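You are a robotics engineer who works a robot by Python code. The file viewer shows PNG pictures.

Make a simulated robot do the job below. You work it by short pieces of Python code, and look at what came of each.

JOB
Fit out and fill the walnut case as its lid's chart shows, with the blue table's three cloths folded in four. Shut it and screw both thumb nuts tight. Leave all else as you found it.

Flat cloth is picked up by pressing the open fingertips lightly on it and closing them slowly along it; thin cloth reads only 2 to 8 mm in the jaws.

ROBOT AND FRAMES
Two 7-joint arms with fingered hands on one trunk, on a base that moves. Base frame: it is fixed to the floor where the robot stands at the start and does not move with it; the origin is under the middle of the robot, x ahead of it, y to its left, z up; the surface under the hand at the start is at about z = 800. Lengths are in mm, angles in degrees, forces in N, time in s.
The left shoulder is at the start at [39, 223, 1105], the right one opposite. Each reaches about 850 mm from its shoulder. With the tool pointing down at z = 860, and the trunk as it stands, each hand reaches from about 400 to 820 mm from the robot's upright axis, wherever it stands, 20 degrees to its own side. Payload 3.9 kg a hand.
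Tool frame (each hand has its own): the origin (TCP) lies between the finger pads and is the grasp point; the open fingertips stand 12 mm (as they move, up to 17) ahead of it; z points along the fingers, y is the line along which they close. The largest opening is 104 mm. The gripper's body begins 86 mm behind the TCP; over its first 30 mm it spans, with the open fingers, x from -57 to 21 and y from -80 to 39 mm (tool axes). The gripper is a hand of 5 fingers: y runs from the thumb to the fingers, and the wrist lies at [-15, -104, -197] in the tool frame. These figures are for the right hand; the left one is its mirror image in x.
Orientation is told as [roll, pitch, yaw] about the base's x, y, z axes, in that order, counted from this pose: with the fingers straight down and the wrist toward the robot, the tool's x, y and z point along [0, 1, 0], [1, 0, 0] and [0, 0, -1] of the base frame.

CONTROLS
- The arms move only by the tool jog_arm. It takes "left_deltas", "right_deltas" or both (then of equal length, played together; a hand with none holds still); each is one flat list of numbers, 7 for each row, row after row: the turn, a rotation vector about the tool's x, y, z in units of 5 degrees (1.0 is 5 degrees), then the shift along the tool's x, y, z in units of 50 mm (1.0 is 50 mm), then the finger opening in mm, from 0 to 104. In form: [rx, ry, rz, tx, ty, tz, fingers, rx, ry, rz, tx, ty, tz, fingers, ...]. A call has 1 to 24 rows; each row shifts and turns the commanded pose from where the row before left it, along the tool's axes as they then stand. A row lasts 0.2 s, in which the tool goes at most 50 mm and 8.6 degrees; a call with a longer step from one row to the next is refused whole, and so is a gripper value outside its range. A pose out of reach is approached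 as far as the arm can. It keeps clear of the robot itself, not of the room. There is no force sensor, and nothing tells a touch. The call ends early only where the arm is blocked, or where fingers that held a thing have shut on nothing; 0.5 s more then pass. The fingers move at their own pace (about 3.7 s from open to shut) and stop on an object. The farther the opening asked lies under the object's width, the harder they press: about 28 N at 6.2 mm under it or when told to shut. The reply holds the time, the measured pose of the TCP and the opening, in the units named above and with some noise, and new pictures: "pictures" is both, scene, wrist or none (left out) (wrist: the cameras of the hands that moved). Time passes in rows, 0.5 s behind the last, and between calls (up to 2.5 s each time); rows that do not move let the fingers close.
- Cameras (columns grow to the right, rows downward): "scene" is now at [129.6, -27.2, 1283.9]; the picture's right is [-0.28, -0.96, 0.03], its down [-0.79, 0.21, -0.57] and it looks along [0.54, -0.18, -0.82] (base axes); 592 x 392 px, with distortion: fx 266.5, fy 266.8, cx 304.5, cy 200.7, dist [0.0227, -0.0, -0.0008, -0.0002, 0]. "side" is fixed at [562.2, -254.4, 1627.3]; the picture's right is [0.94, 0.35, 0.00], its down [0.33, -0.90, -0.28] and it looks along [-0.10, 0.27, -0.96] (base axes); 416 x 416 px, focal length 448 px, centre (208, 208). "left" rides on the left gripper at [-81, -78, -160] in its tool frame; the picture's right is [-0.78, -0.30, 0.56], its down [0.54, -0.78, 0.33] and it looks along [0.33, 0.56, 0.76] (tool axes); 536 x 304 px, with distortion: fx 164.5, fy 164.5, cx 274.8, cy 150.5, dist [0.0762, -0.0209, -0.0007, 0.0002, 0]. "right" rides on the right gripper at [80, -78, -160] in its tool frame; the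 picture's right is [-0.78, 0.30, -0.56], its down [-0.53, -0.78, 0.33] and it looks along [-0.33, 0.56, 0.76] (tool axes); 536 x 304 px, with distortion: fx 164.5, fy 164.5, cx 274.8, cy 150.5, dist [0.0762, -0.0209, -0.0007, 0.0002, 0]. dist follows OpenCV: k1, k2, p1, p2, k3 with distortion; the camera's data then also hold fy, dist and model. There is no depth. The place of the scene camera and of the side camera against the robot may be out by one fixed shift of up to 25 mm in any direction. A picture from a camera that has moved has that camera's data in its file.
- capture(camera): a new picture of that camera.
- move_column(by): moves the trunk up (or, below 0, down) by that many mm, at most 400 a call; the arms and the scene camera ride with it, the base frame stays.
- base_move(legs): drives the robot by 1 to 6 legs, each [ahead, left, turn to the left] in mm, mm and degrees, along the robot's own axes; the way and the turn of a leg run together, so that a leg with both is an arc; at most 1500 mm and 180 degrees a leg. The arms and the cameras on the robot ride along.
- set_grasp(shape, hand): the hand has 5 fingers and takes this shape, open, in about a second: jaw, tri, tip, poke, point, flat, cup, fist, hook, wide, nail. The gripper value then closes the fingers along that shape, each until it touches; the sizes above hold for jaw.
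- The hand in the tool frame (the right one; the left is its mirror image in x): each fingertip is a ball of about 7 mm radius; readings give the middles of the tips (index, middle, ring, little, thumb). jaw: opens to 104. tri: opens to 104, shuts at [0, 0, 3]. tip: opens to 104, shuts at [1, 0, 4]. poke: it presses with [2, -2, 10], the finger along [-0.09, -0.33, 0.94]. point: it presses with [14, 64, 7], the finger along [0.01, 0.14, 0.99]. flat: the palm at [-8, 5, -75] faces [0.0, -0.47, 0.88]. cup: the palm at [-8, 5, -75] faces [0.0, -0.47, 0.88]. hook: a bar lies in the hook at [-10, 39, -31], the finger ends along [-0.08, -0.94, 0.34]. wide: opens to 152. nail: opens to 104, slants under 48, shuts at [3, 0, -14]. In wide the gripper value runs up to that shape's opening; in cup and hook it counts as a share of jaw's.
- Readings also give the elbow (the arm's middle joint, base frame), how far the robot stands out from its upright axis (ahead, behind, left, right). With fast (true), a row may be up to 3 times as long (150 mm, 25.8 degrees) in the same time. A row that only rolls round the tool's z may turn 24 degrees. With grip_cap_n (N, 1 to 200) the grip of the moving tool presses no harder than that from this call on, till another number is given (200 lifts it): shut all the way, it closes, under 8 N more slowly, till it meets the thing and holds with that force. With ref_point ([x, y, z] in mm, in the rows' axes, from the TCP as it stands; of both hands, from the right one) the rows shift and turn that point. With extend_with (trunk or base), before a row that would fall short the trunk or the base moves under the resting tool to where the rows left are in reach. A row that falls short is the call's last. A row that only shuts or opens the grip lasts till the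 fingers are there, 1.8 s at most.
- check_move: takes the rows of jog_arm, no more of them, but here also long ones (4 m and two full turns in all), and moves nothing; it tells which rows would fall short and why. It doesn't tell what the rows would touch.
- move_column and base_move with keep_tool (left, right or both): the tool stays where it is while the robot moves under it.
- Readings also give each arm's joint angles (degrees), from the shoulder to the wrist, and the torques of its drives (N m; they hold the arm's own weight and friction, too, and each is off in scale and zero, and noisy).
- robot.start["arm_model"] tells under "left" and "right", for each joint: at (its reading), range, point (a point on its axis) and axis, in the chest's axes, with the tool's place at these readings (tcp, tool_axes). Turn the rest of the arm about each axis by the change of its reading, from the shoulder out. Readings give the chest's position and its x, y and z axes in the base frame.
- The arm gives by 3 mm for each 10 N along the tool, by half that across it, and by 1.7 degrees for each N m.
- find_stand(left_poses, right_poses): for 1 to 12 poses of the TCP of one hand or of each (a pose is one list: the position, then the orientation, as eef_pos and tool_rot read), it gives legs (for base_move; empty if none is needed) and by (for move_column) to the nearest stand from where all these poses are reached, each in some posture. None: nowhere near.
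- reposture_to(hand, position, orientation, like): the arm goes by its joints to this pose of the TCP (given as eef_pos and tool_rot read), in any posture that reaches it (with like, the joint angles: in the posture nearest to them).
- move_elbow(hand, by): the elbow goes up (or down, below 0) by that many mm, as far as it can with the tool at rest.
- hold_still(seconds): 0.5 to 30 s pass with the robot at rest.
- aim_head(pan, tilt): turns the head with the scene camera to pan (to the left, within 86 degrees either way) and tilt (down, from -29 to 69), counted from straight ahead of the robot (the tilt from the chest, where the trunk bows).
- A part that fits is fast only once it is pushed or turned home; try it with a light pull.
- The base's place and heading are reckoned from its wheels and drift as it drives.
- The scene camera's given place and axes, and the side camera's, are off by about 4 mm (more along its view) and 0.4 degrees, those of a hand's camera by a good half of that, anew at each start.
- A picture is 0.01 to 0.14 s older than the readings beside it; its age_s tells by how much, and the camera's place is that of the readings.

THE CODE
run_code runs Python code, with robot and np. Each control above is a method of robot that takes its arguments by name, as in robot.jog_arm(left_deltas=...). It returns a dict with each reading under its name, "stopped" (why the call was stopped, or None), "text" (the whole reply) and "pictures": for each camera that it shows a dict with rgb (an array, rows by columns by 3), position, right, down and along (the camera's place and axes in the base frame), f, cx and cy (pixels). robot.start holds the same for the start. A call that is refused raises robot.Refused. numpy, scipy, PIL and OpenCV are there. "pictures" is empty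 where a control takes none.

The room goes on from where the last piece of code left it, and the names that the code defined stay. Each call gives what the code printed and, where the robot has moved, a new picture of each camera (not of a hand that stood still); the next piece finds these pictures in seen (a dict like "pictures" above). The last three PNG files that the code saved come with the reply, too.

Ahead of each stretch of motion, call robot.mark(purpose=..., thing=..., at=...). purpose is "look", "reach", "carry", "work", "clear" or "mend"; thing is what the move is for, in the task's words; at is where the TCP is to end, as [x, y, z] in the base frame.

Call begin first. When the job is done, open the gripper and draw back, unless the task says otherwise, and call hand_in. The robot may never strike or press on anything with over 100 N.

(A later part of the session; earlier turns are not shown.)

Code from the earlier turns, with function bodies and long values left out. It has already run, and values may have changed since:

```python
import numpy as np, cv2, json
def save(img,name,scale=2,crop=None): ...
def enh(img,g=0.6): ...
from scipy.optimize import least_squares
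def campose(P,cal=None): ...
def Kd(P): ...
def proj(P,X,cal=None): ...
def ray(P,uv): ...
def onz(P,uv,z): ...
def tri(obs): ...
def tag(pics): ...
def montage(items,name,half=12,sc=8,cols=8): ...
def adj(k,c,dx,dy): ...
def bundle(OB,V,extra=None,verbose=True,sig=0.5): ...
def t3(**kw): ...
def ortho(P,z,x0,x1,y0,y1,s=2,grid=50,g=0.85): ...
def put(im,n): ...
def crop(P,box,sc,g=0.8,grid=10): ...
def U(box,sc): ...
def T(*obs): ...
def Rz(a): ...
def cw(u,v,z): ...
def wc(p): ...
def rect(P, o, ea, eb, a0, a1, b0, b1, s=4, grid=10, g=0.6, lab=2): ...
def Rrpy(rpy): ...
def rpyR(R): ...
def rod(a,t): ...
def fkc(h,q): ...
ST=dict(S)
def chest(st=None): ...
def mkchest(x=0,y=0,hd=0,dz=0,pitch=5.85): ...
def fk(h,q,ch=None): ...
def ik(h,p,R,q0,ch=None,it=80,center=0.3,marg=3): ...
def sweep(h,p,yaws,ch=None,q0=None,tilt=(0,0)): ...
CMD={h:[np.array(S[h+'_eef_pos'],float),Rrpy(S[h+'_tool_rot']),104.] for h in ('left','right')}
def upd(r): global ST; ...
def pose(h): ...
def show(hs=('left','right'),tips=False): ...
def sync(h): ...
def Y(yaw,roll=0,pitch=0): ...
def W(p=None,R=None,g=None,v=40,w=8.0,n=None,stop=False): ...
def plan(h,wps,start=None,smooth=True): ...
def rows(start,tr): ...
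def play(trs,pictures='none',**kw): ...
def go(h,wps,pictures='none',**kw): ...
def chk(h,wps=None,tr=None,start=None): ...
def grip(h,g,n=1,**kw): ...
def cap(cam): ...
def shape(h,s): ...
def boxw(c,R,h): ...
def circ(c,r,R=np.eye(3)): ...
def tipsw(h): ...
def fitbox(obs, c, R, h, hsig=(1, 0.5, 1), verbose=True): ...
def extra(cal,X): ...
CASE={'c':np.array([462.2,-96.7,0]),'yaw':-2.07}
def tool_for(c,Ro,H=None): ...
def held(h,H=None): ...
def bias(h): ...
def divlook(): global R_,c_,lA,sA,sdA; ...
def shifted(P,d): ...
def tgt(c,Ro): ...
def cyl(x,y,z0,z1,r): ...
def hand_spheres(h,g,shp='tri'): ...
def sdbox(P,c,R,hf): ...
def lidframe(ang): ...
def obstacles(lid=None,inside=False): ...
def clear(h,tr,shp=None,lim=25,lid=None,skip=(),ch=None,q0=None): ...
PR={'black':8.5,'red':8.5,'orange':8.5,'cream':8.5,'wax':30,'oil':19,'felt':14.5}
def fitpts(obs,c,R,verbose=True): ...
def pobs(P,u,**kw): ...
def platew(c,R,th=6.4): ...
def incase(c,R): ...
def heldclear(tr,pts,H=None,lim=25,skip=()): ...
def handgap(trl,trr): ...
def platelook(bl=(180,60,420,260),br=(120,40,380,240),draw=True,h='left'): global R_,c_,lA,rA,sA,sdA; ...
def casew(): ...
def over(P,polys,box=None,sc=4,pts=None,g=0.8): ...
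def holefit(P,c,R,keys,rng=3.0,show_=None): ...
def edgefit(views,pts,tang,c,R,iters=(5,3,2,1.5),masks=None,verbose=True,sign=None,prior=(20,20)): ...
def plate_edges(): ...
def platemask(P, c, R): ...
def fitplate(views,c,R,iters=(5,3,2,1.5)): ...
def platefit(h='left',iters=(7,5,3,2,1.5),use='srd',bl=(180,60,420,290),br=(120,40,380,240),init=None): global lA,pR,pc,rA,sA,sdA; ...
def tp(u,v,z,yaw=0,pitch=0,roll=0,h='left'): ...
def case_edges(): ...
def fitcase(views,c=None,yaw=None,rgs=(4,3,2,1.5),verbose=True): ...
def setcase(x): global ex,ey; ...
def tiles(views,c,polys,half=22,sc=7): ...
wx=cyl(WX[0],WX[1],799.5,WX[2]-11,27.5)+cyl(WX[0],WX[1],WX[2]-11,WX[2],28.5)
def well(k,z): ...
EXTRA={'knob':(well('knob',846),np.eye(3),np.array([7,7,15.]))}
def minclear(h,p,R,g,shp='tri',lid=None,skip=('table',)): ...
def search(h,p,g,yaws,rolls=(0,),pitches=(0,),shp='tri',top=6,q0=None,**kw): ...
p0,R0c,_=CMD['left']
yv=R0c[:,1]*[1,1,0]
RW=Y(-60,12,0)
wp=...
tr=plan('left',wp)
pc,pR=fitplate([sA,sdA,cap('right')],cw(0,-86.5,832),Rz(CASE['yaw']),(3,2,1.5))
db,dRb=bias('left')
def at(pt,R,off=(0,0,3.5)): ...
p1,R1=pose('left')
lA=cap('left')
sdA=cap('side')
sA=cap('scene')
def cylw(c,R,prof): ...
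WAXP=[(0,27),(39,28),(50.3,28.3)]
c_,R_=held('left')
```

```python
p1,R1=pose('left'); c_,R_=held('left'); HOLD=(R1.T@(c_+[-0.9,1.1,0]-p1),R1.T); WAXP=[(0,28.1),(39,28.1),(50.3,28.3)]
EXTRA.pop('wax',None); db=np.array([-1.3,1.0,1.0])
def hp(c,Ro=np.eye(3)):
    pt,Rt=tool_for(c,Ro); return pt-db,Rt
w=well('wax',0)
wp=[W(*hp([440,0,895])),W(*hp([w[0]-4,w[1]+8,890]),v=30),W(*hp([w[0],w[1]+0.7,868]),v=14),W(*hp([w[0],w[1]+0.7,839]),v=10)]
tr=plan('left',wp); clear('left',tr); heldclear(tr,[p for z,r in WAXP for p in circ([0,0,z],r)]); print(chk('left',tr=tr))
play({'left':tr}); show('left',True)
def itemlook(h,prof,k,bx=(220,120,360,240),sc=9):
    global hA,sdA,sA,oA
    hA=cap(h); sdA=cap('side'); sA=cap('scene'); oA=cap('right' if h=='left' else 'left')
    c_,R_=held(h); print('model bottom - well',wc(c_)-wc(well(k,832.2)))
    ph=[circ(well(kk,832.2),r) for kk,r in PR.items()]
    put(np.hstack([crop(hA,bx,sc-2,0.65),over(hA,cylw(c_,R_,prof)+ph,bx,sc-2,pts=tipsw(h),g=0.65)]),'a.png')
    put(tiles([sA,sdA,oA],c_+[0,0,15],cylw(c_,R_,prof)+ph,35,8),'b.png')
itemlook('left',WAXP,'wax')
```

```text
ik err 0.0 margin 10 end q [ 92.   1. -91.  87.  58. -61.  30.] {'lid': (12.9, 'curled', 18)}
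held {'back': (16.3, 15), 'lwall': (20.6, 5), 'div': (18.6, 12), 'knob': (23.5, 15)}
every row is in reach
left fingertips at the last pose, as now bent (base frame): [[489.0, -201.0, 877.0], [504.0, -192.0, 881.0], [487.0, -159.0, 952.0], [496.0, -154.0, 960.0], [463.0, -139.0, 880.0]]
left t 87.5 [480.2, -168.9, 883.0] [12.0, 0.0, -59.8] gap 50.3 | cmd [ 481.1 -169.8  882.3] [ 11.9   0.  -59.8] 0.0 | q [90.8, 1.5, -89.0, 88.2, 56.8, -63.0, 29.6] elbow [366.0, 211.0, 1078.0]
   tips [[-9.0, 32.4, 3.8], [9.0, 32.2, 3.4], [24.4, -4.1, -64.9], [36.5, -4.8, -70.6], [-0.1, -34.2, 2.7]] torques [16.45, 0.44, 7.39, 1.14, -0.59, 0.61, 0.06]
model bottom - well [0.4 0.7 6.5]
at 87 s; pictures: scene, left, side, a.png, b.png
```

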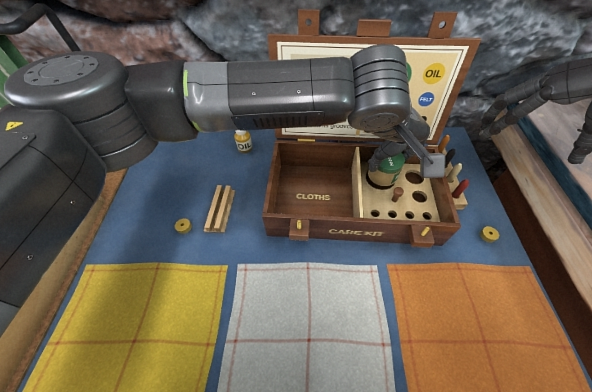

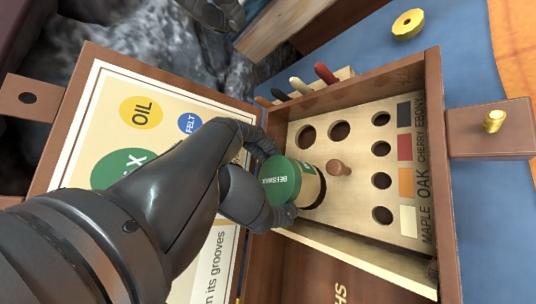

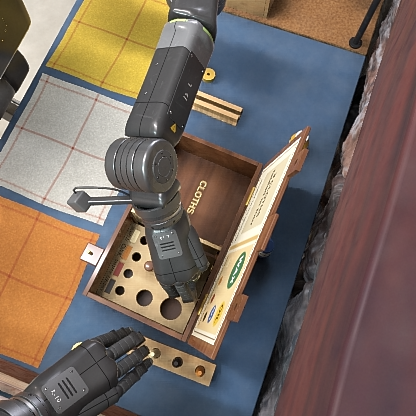

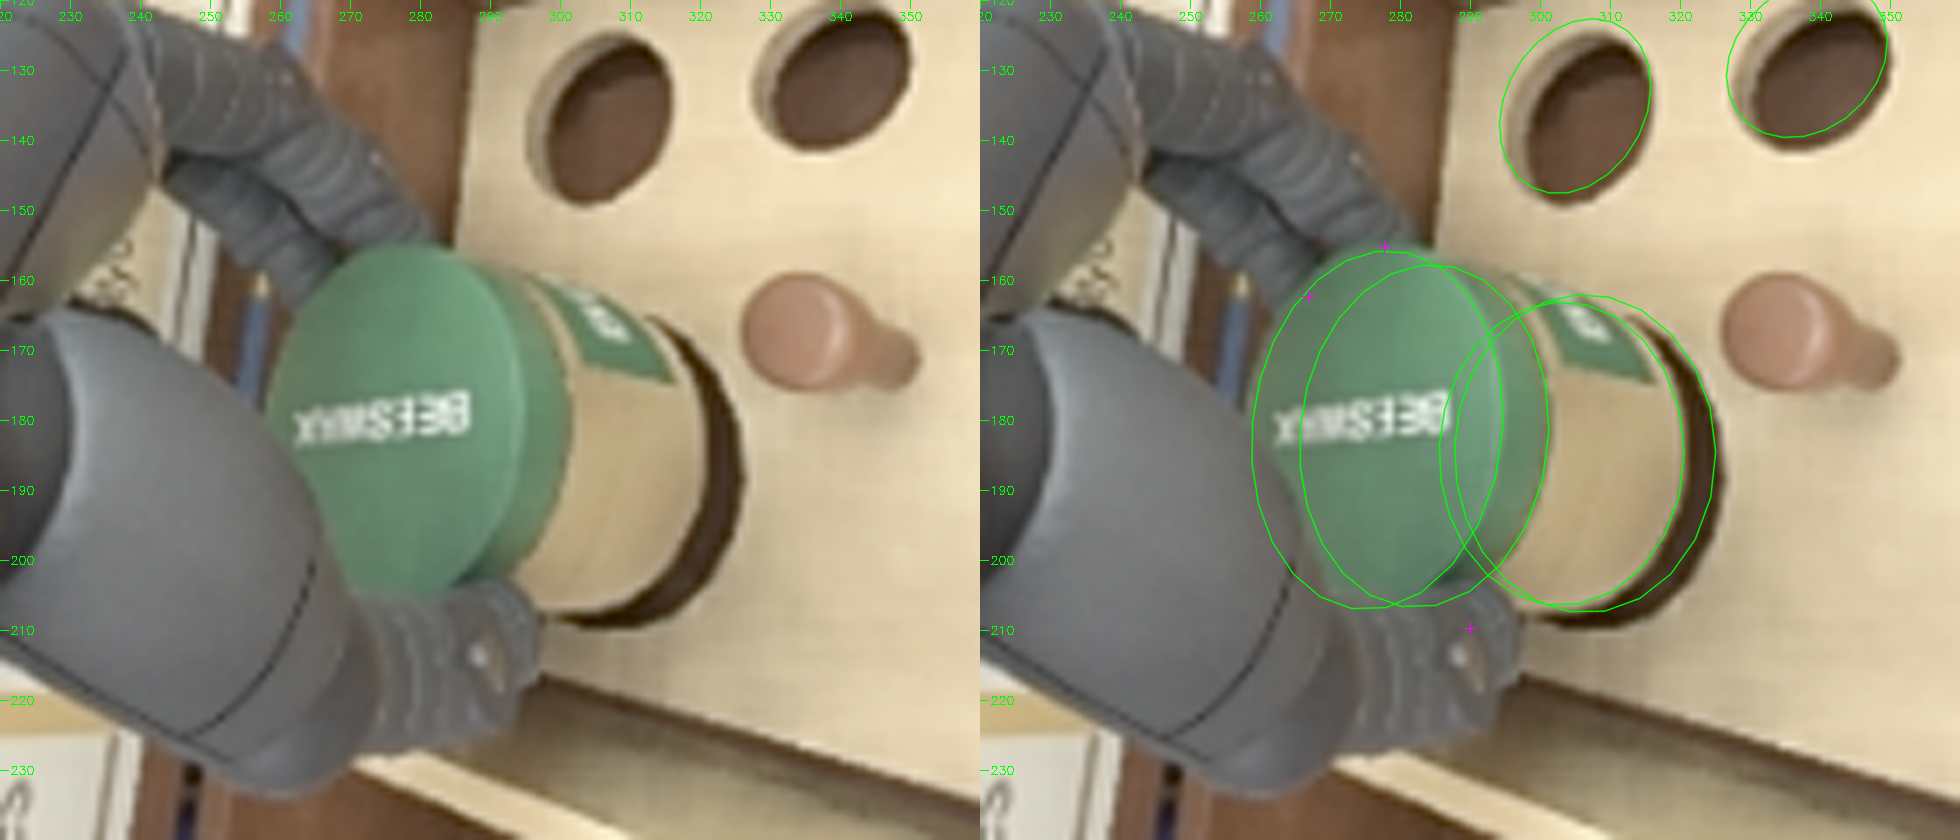

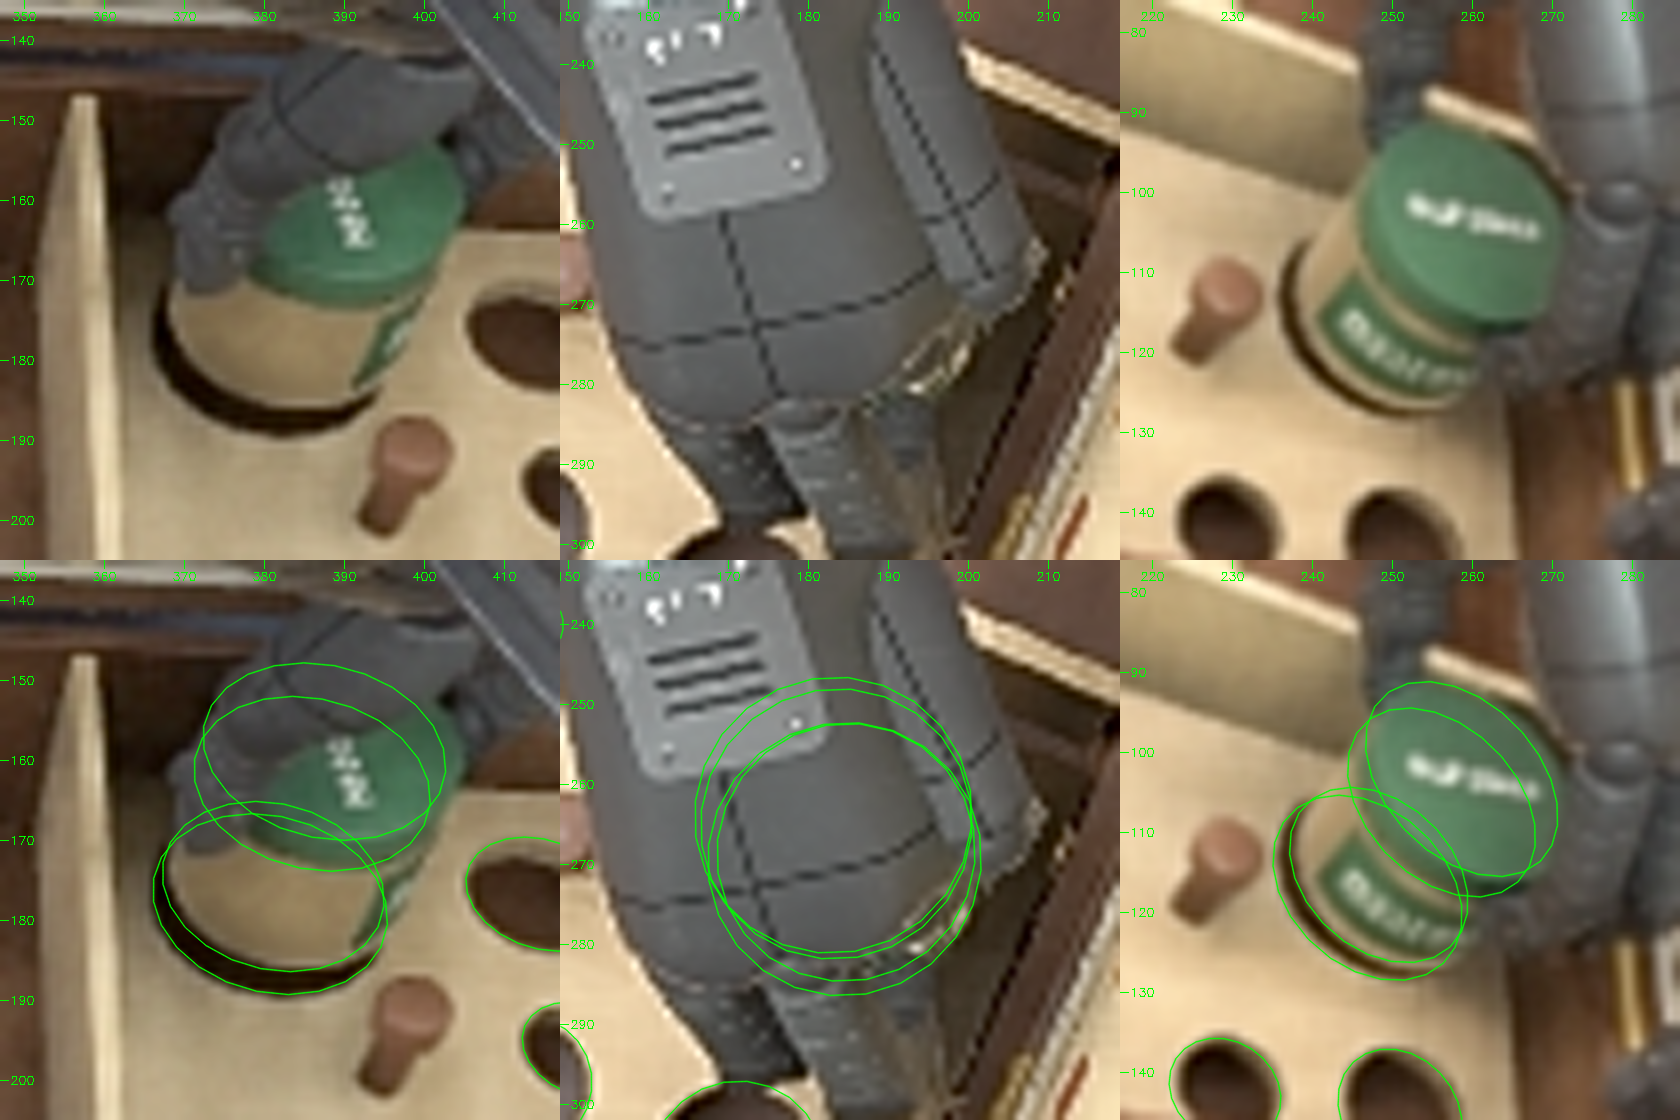

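```python
def handshift(P,keys=None,rgs=(5,3,2,1.5)):
    """xy shift of the plate's holes as this camera sees them"""
    from scipy.ndimage import map_coordinates as mc
    pts=[];tg=[];rad=[]
    for k,r in PR.items():
        if keys and k not in keys: continue
        for t in np.linspace(0,2*np.pi,30,endpoint=False):
            d=np.array([np.cos(t),np.sin(t),0]); pts.append(well(k,832.2)+r*d); tg.append([-d[1],d[0],0]); rad.append(d)
    pts,tg,rad=map(np.array,(pts,tg,rad)); o=campose(P)[0]
    near=((o-pts)*rad).sum(1)/np.linalg.norm((o-pts)[:,:2],axis=1)>-0.1
    lab=cv2.GaussianBlur(cv2.cvtColor(P['rgb'],cv2.COLOR_RGB2LAB).astype(np.float32),(0,0),0.5); x=np.zeros(2)
    for rg in rgs:
        Xw=pts+[*x,0]; uv=proj(P,Xw); t=proj(P,Xw+tg*.5)-uv; t/=np.linalg.norm(t,axis=1)[:,None]; n=np.stack([-t[:,1],t[:,0]],1)
        n*=np.sign(((proj(P,Xw+rad*.5)-uv)*n).sum(1))[:,None]
        s=np.arange(-rg-1,rg+1.01,0.25); Q=uv[:,None]+s[None,:,None]*n[:,None]-0.5
        L=mc(lab[...,0],[Q[...,1],Q[...,0]],order=1,mode='nearest'); B=mc(lab[...,2],[Q[...,1],Q[...,0]],order=1,mode='nearest')
        gr=L[:,4:]-L[:,:-4]; ss=s[2:-2]; j=gr.argmax(1); H_,W_=lab.shape[:2]
        ok=near&(gr.max(1)>15)&(j>0)&(j<len(ss)-1)&(B[:,-1]>136)&(L[:,-1]>110)&(uv[:,0]>3)&(uv[:,0]<W_-3)&(uv[:,1]>3)&(uv[:,1]<H_-3)
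        q=uv[ok]+ss[j[ok]][:,None]*n[ok]
        so=least_squares(lambda y:((proj(P,pts[ok]+[*y,0])-q)*n[ok]).sum(1)/.4,x,loss='cauchy',f_scale=1.2); x=so.x
    print('shift',x,int(ok.sum()),'px %.2f'%(np.median(np.abs(so.fun))*.4)); return np.array([*x,0])
sh=handshift(hA,['wax','oil','felt']); handshift(hA); handshift(sA); handshift(oA)
db,_=bias('left'); w=well('wax',0)+sh
go('left',[W(*hp([w[0],w[1],837]),v=3),W(*hp([w[0],w[1],826]),v=4),W(*hp([w[0],w[1],812]),v=7),W(*hp([w[0],w[1],806.5]),v=3)]); show('left',True)
itemlook('left',WAXP,'wax')
```

```text
shift [-0.8  3. ] 42 px 0.25
shift [-0.5  2.9] 102 px 0.24
shift [-0.3  0.3] 92 px 0.22
shift [1.9 2.2] 95 px 0.28
left t 89.6 [478.2, -167.1, 851.6] [12.0, 0.0, -59.8] gap 50.3 | cmd [ 479.9 -167.5  850.1] [ 11.9   0.  -59.8] 0.0 | q [87.6, 1.8, -90.9, 88.1, 53.2, -61.0, 30.6] elbow [363.0, 213.0, 1059.0]
   tips [[-9.0, 32.4, 3.8], [9.0, 32.2, 3.4], [24.4, -4.1, -64.9], [36.5, -4.8, -70.6], [-0.1, -34.2, 2.7]] torques [15.51, 0.04, 7.16, 1.47, -0.6, 0.71, 0.07]
model bottom - well [ -1.7   2.4 -24.9]
at 90 s; pictures: scene, left, side, a.png, b.png
```

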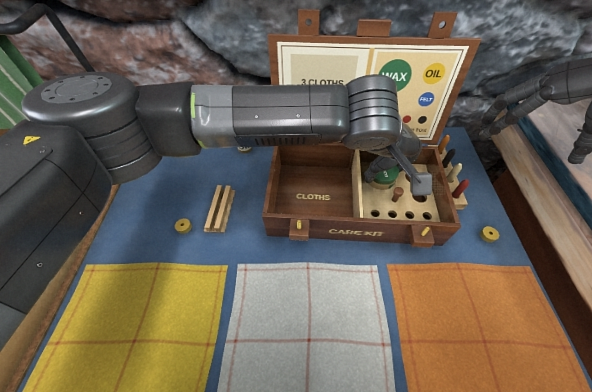

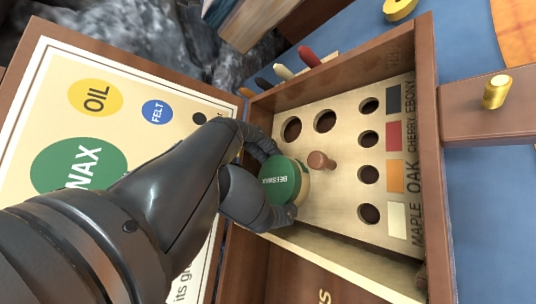

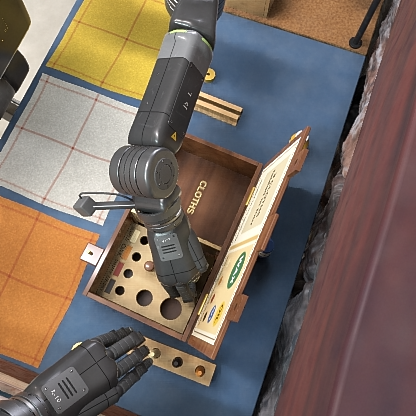

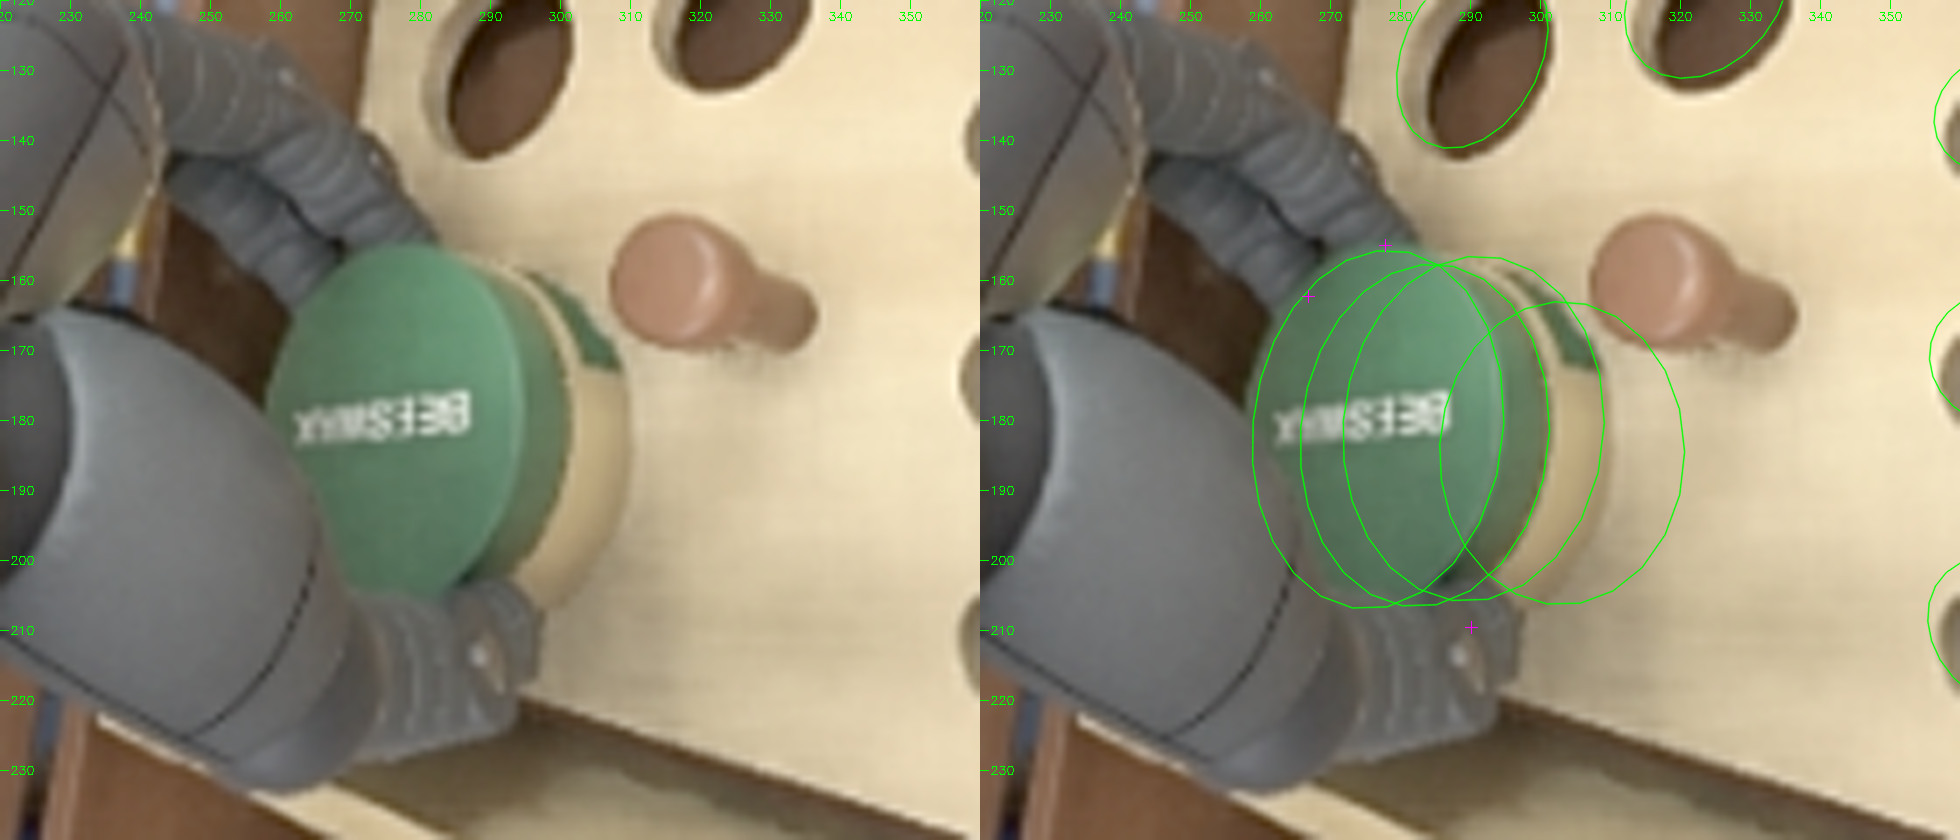

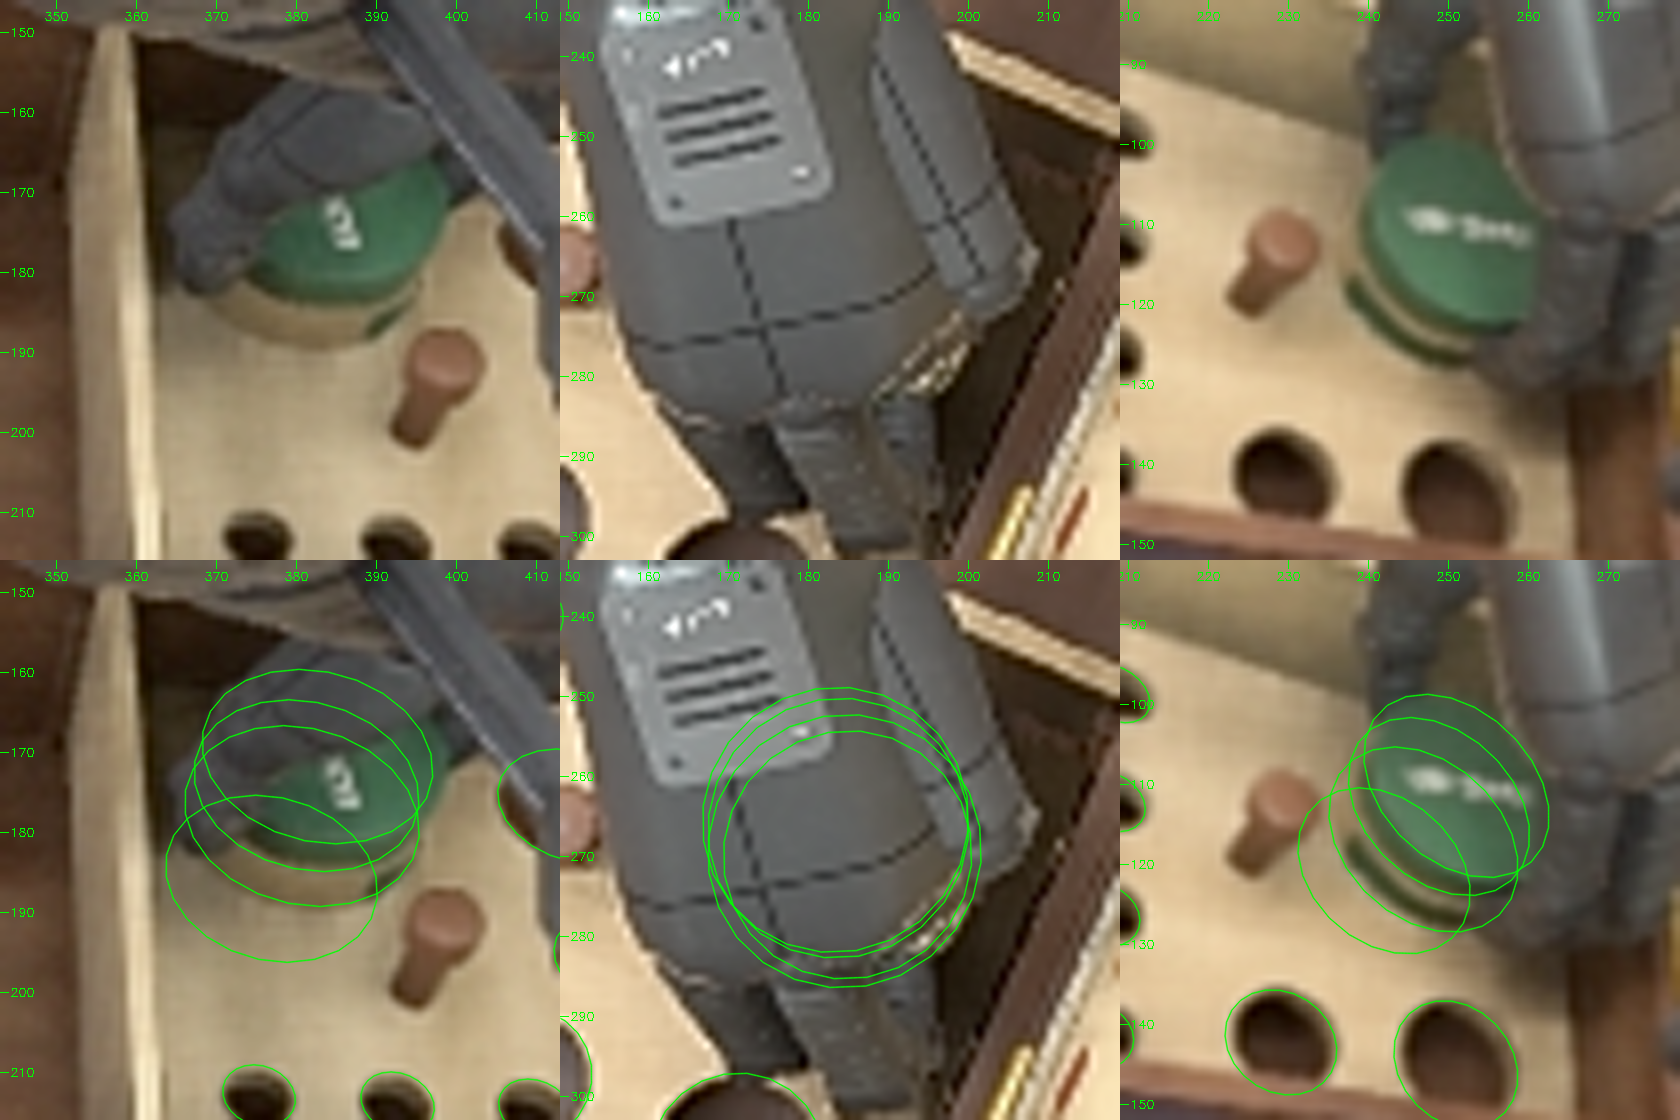

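```python
EXTRA['wax']=(well('wax',831),Rz(0),np.array([23,23,26.]))
res=[]
for y in range(-100,0,10):
    for r_ in (-5,0,5,10,15):
        for pt in (-25,-20,-15,-10,-5):
            R=Y(y,r_,pt); p=at(well('oil',862.5),R); m=minclear('left',p,R,28)
            res.append((m[0][0]-0.1*(abs(r_)+abs(pt)),y,r_,pt,m[:3]))
for s in sorted(res,reverse=True)[:14]:
    R=Y(*s[1:4]); q,e,mg=ik('left',at(well('oil',862.5),R),R,ST['left_joint angles']); 
    print(s[1:],'ik',round(e),round(mg),'pick',minclear('left',at([597.5,132,855.5],R),R,40)[0])
```

```text
(-10, 0, -25, [(10.3, 'back', 'finger'), (11.7, 'rwall', 'finger'), (19.0, 'lid', 'finger')]) ik 0 6 pick (35.8, 'wall', 'finger')
(-10, 5, -25, [(10.7, 'back', 'finger'), (11.7, 'rwall', 'finger'), (19.6, 'lid', 'finger')]) ik 0 3 pick (36.8, 'wall', 'finger')
(-10, 10, -25, [(11.0, 'back', 'finger'), (11.2, 'rwall', 'finger'), (20.1, 'lid', 'finger')]) ik 72 3 pick (37.6, 'wall', 'finger')
(-10, 5, -20, [(9.8, 'back', 'finger'), (11.2, 'rwall', 'finger'), (17.3, 'lid', 'finger')]) ik 2 3 pick (31.6, 'wall', 'finger')
(-10, 0, -20, [(9.1, 'back', 'finger'), (11.6, 'rwall', 'finger'), (16.8, 'lid', 'finger')]) ik 0 6 pick (30.7, 'wall', 'finger')
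(-10, -5, -25, [(10.0, 'back', 'finger'), (11.7, 'rwall', 'finger'), (18.4, 'lid', 'finger')]) ik 0 10 pick (34.8, 'wall', 'finger')
(-10, 10, -20, [(9.8, 'back', 'finger'), (10.1, 'rwall', 'finger'), (17.8, 'lid', 'finger')]) ik 76 3 pick (32.4, 'wall', 'finger')
(-20, 0, -20, [(8.4, 'rwall', 'finger'), (8.5, 'back', 'finger'), (16.1, 'lid', 'finger')]) ik 0 11 pick (30.7, 'wall', 'finger')
(-20, 0, -25, [(8.6, 'rwall', 'finger'), (9.5, 'back', 'finger'), (18.2, 'lid', 'finger')]) ik 0 12 pick (35.6, 'wall', 'finger')
(-10, 15, -25, [(10.0, 'rwall', 'finger'), (11.3, 'back', 'finger'), (19.6, 'lid', 'finger')]) ik 148 3 pick (38.2, 'wall', 'finger')
(-10, -5, -20, [(8.4, 'back', 'finger'), (11.7, 'rwall', 'finger'), (15.9, 'lid', 'finger')]) ik 0 9 pick (29.8, 'wall', 'finger')
(-20, -5, -25, [(8.7, 'rwall', 'finger'), (9.2, 'back', 'finger'), (17.5, 'lid', 'finger')]) ik 0 15 pick (33.9, 'wall', 'finger')
(-10, 15, -20, [(9.0, 'rwall', 'finger'), (9.2, 'back', 'finger'), (17.6, 'lid', 'finger')]) ik 157 3 pick (33.0, 'wall', 'finger')
(-20, 5, -20, [(8.0, 'rwall', 'finger'), (9.1, 'back', 'finger'), (16.7, 'lid', 'finger')]) ik 0 8 pick (32.2, 'wall', 'finger')
at 90 s; pictures: none, as the robot has not moved
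```

```python
RO=Y(-18,0,-9)
for z in (862.5,865,867): print(z,minclear('left',at(well('oil',z),RO),RO,27)[:3])
robot.mark(purpose="clear",thing="wax",at=[470,-165,900])
p0=CMD['left'][0].copy()
wp=[W(p0,None,60,n=3,stop=True),W(p0+[-1,0,28],None,60,v=14),W(p0+[-25,30,65],None,58,v=30),W([480,80,935],Y(-35,5,-5),48),W([560,135,925],RO,44),W(at([597.5,132,888],RO),RO,42,v=25)]
tr=plan('left',wp); clear('left',tr); print(chk('left',tr=tr),len(tr))
```

```text
862.5 [(3.8, 'back', 'finger'), (5.1, 'lid', 'finger'), (7.2, 'rwall', 'finger')]
865 [(4.9, 'back', 'finger'), (5.7, 'lid', 'finger'), (8.1, 'rwall', 'finger')]
867 [(6.0, 'back', 'finger'), (6.2, 'lid', 'finger'), (8.8, 'rwall', 'finger')]
ik err 0.0 margin 24 end q [ 85.  43. -81. 100.  50. -58.  47.] {'lid': (6.4, 'curled', 4), 'wall': (20.3, 'finger', 20), 'back': (6.8, 'finger', 4), 'div': (6.2, 'thumb', 4), 'wax': (-18.5, 'finger', 0)}
every row is in reach
left fingertips at the last pose, as now bent (base frame): [[624.0, 114.0, 893.0], [629.0, 131.0, 893.0], [590.0, 161.0, 956.0], [592.0, 173.0, 962.0], [564.0, 143.0, 884.0]] 21
at 90 s; pictures: scene, side
```

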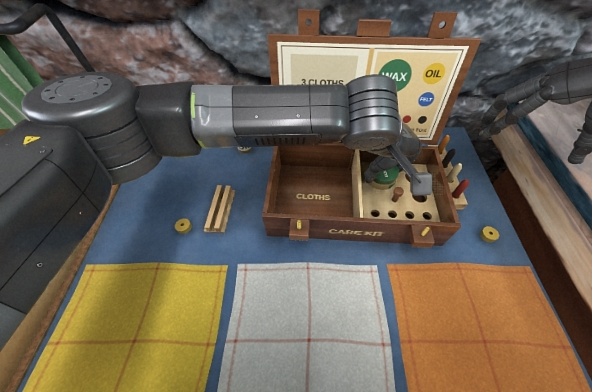

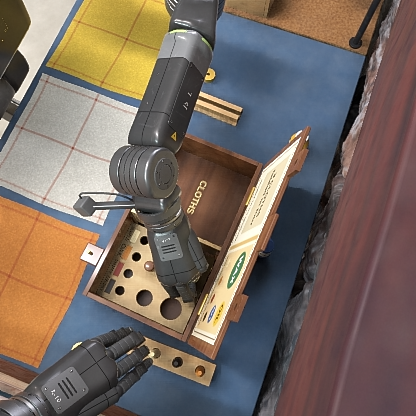

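```python
def rel(h,g): return [(CMD[h][0].copy(),CMD[h][1],g)]
tr=rel('left',60)+plan('left',wp[1:],start=(p0,CMD['left'][1],60))
play({'left':tr[:5]}); robot.mark(purpose="reach",thing="oil",at=[597.5,132,859]); play({'left':tr[5:]}); show('left',True)
lA=cap('left'); sdA=cap('side'); sA=cap('scene'); print(fitcase([sdA,sA]))
OILP=[(0,17),(39,17),(50.5,11),(62,11)]
put(tiles([lA,sA],[597.5,132,840],cylw(np.array([597.5,132,799.5]),np.eye(3),OILP),30,10),'a.png')
put(crop(sdA,(80,200,240,360),6),'b.png')
```

```text
left t 94.7 [595.2, 133.3, 892.4] [0.1, -9.0, -18.1] gap 43.1 | cmd [597.  132.2 891.5] [  0.  -9. -18.] 42.0 | q [85.3, 42.9, -82.2, 100.2, 50.4, -57.4, 47.7] elbow [288.0, 431.0, 1064.0]
   tips [[-8.2, 28.5, 4.1], [9.1, 27.5, 4.3], [24.7, -6.8, -55.0], [36.5, -9.0, -61.8], [-0.5, -29.7, 2.7]] torques [14.75, 1.75, 7.05, 1.45, -0.56, 0.75, 0.04]
case [443.88, -109.65, -3.57] [70, 59] px 0.24
[ 443.9 -109.6   -3.6]
at 95 s; pictures: scene, left, side, a.png, b.png
```

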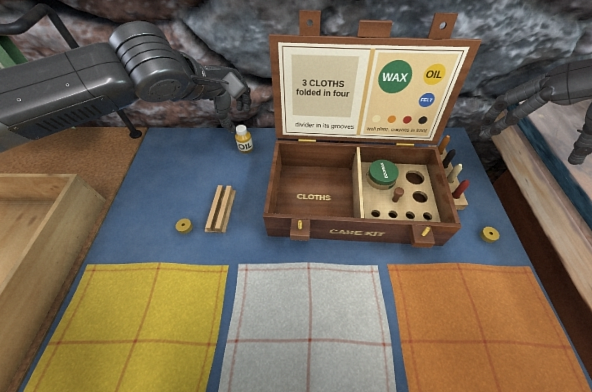

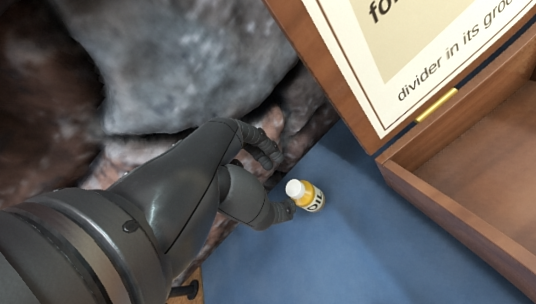

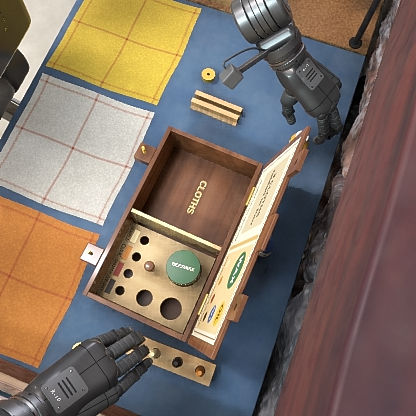

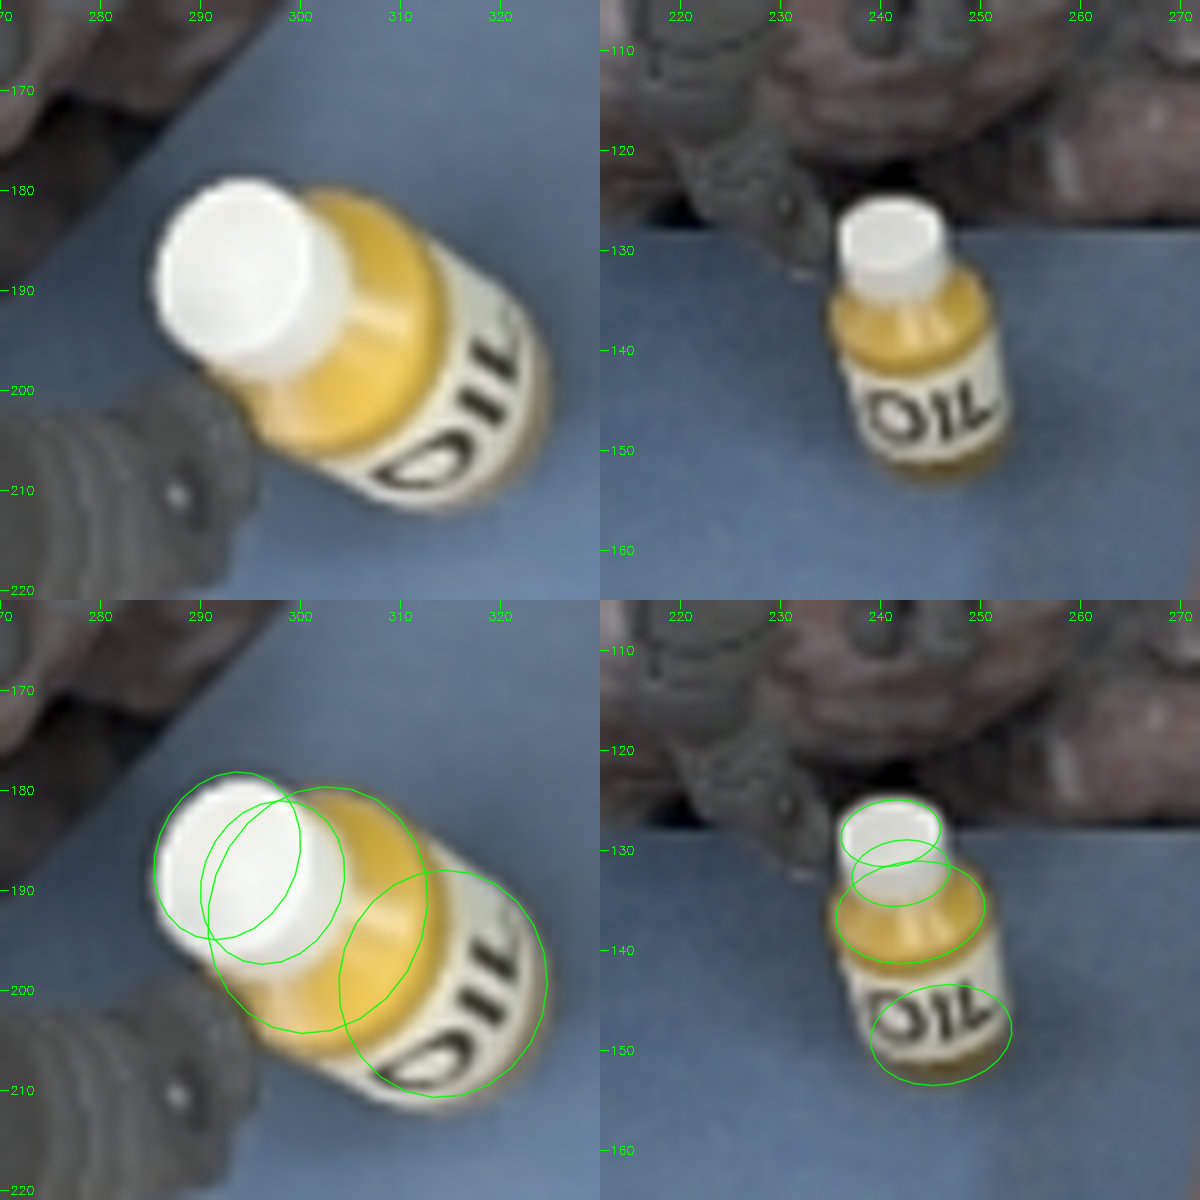

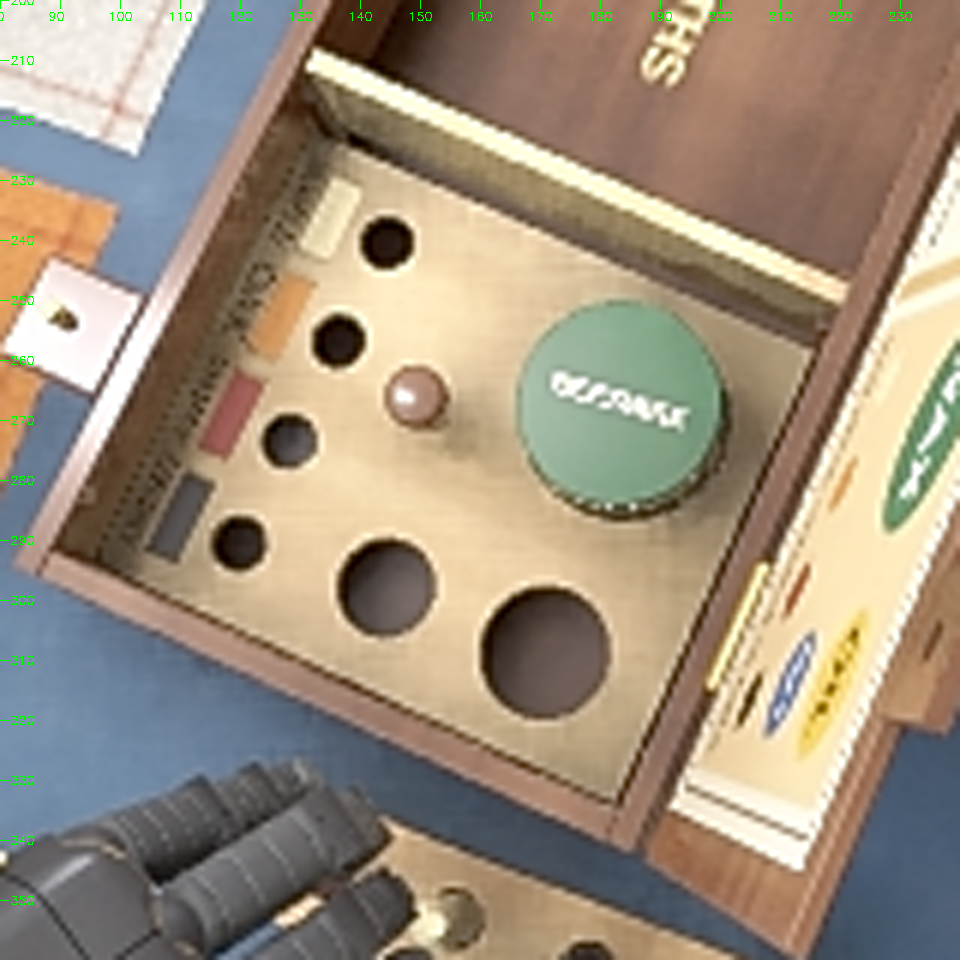

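```python
db,dRb=bias('left'); OX=np.array([596.4,132.4,799.5])
go('left',[W(at([OX[0],OX[1],855.6],RO,(0,0.7,3.5))-db,RO,36,v=14)])
grip('left',10,1,grip_cap_n=8); show('left',True)
p1,R1=pose('left'); HOLD=(R1.T@(OX-p1),R1.T)
robot.mark(purpose="carry",thing="oil",at=at(well('oil',863),RO).tolist())
go('left',[W(CMD['left'][0]+[0,0,12],v=8),W(CMD['left'][0]+[-60,10,85],v=30)]); show('left',True)
lA=cap('left'); sdA=cap('side'); sA=cap('scene'); c_,R_=held('left')
OILP=[(0,17.3),(38,17.3),(50.5,11.3),(62,11.3)]
put(tiles([lA,sA,sdA],c_+[0,0,35],cylw(c_,R_,OILP),30,9),'a.png')
```

```text
left t 97.1 [594.9, 132.6, 859.6] [0.0, -9.0, -18.0] gap 18.4 | cmd [597.  131.7 858. ] [  0.  -9. -18.] 10 | q [81.6, 42.5, -82.9, 99.3, 46.4, -54.8, 49.1] elbow [286.0, 430.0, 1047.0]
   tips [[-8.3, 15.0, 3.7], [8.6, 15.1, 2.9], [25.6, -6.8, -60.2], [36.2, -7.3, -65.7], [-0.2, -15.8, 3.0]] torques [15.56, 1.81, 7.04, 1.51, -0.5, 0.6, 0.02]
left t 99.2 [535.4, 142.3, 944.3] [0.0, -9.0, -18.0] gap 17.3 | cmd [537.  141.7 943. ] [  0.  -9. -18.] 10.0 | q [89.9, 50.0, -79.4, 114.8, 54.3, -66.0, 51.9] elbow [264.0, 461.0, 1085.9]
   tips [[-8.3, 15.0, 3.7], [9.0, 14.8, 3.8], [24.8, -4.4, -64.6], [36.9, -5.7, -70.8], [-0.2, -15.8, 3.0]] torques [13.44, 1.47, 7.2, 0.23, -0.6, 0.75, 0.0]
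at 99 s; pictures: scene, left, side, a.png
```

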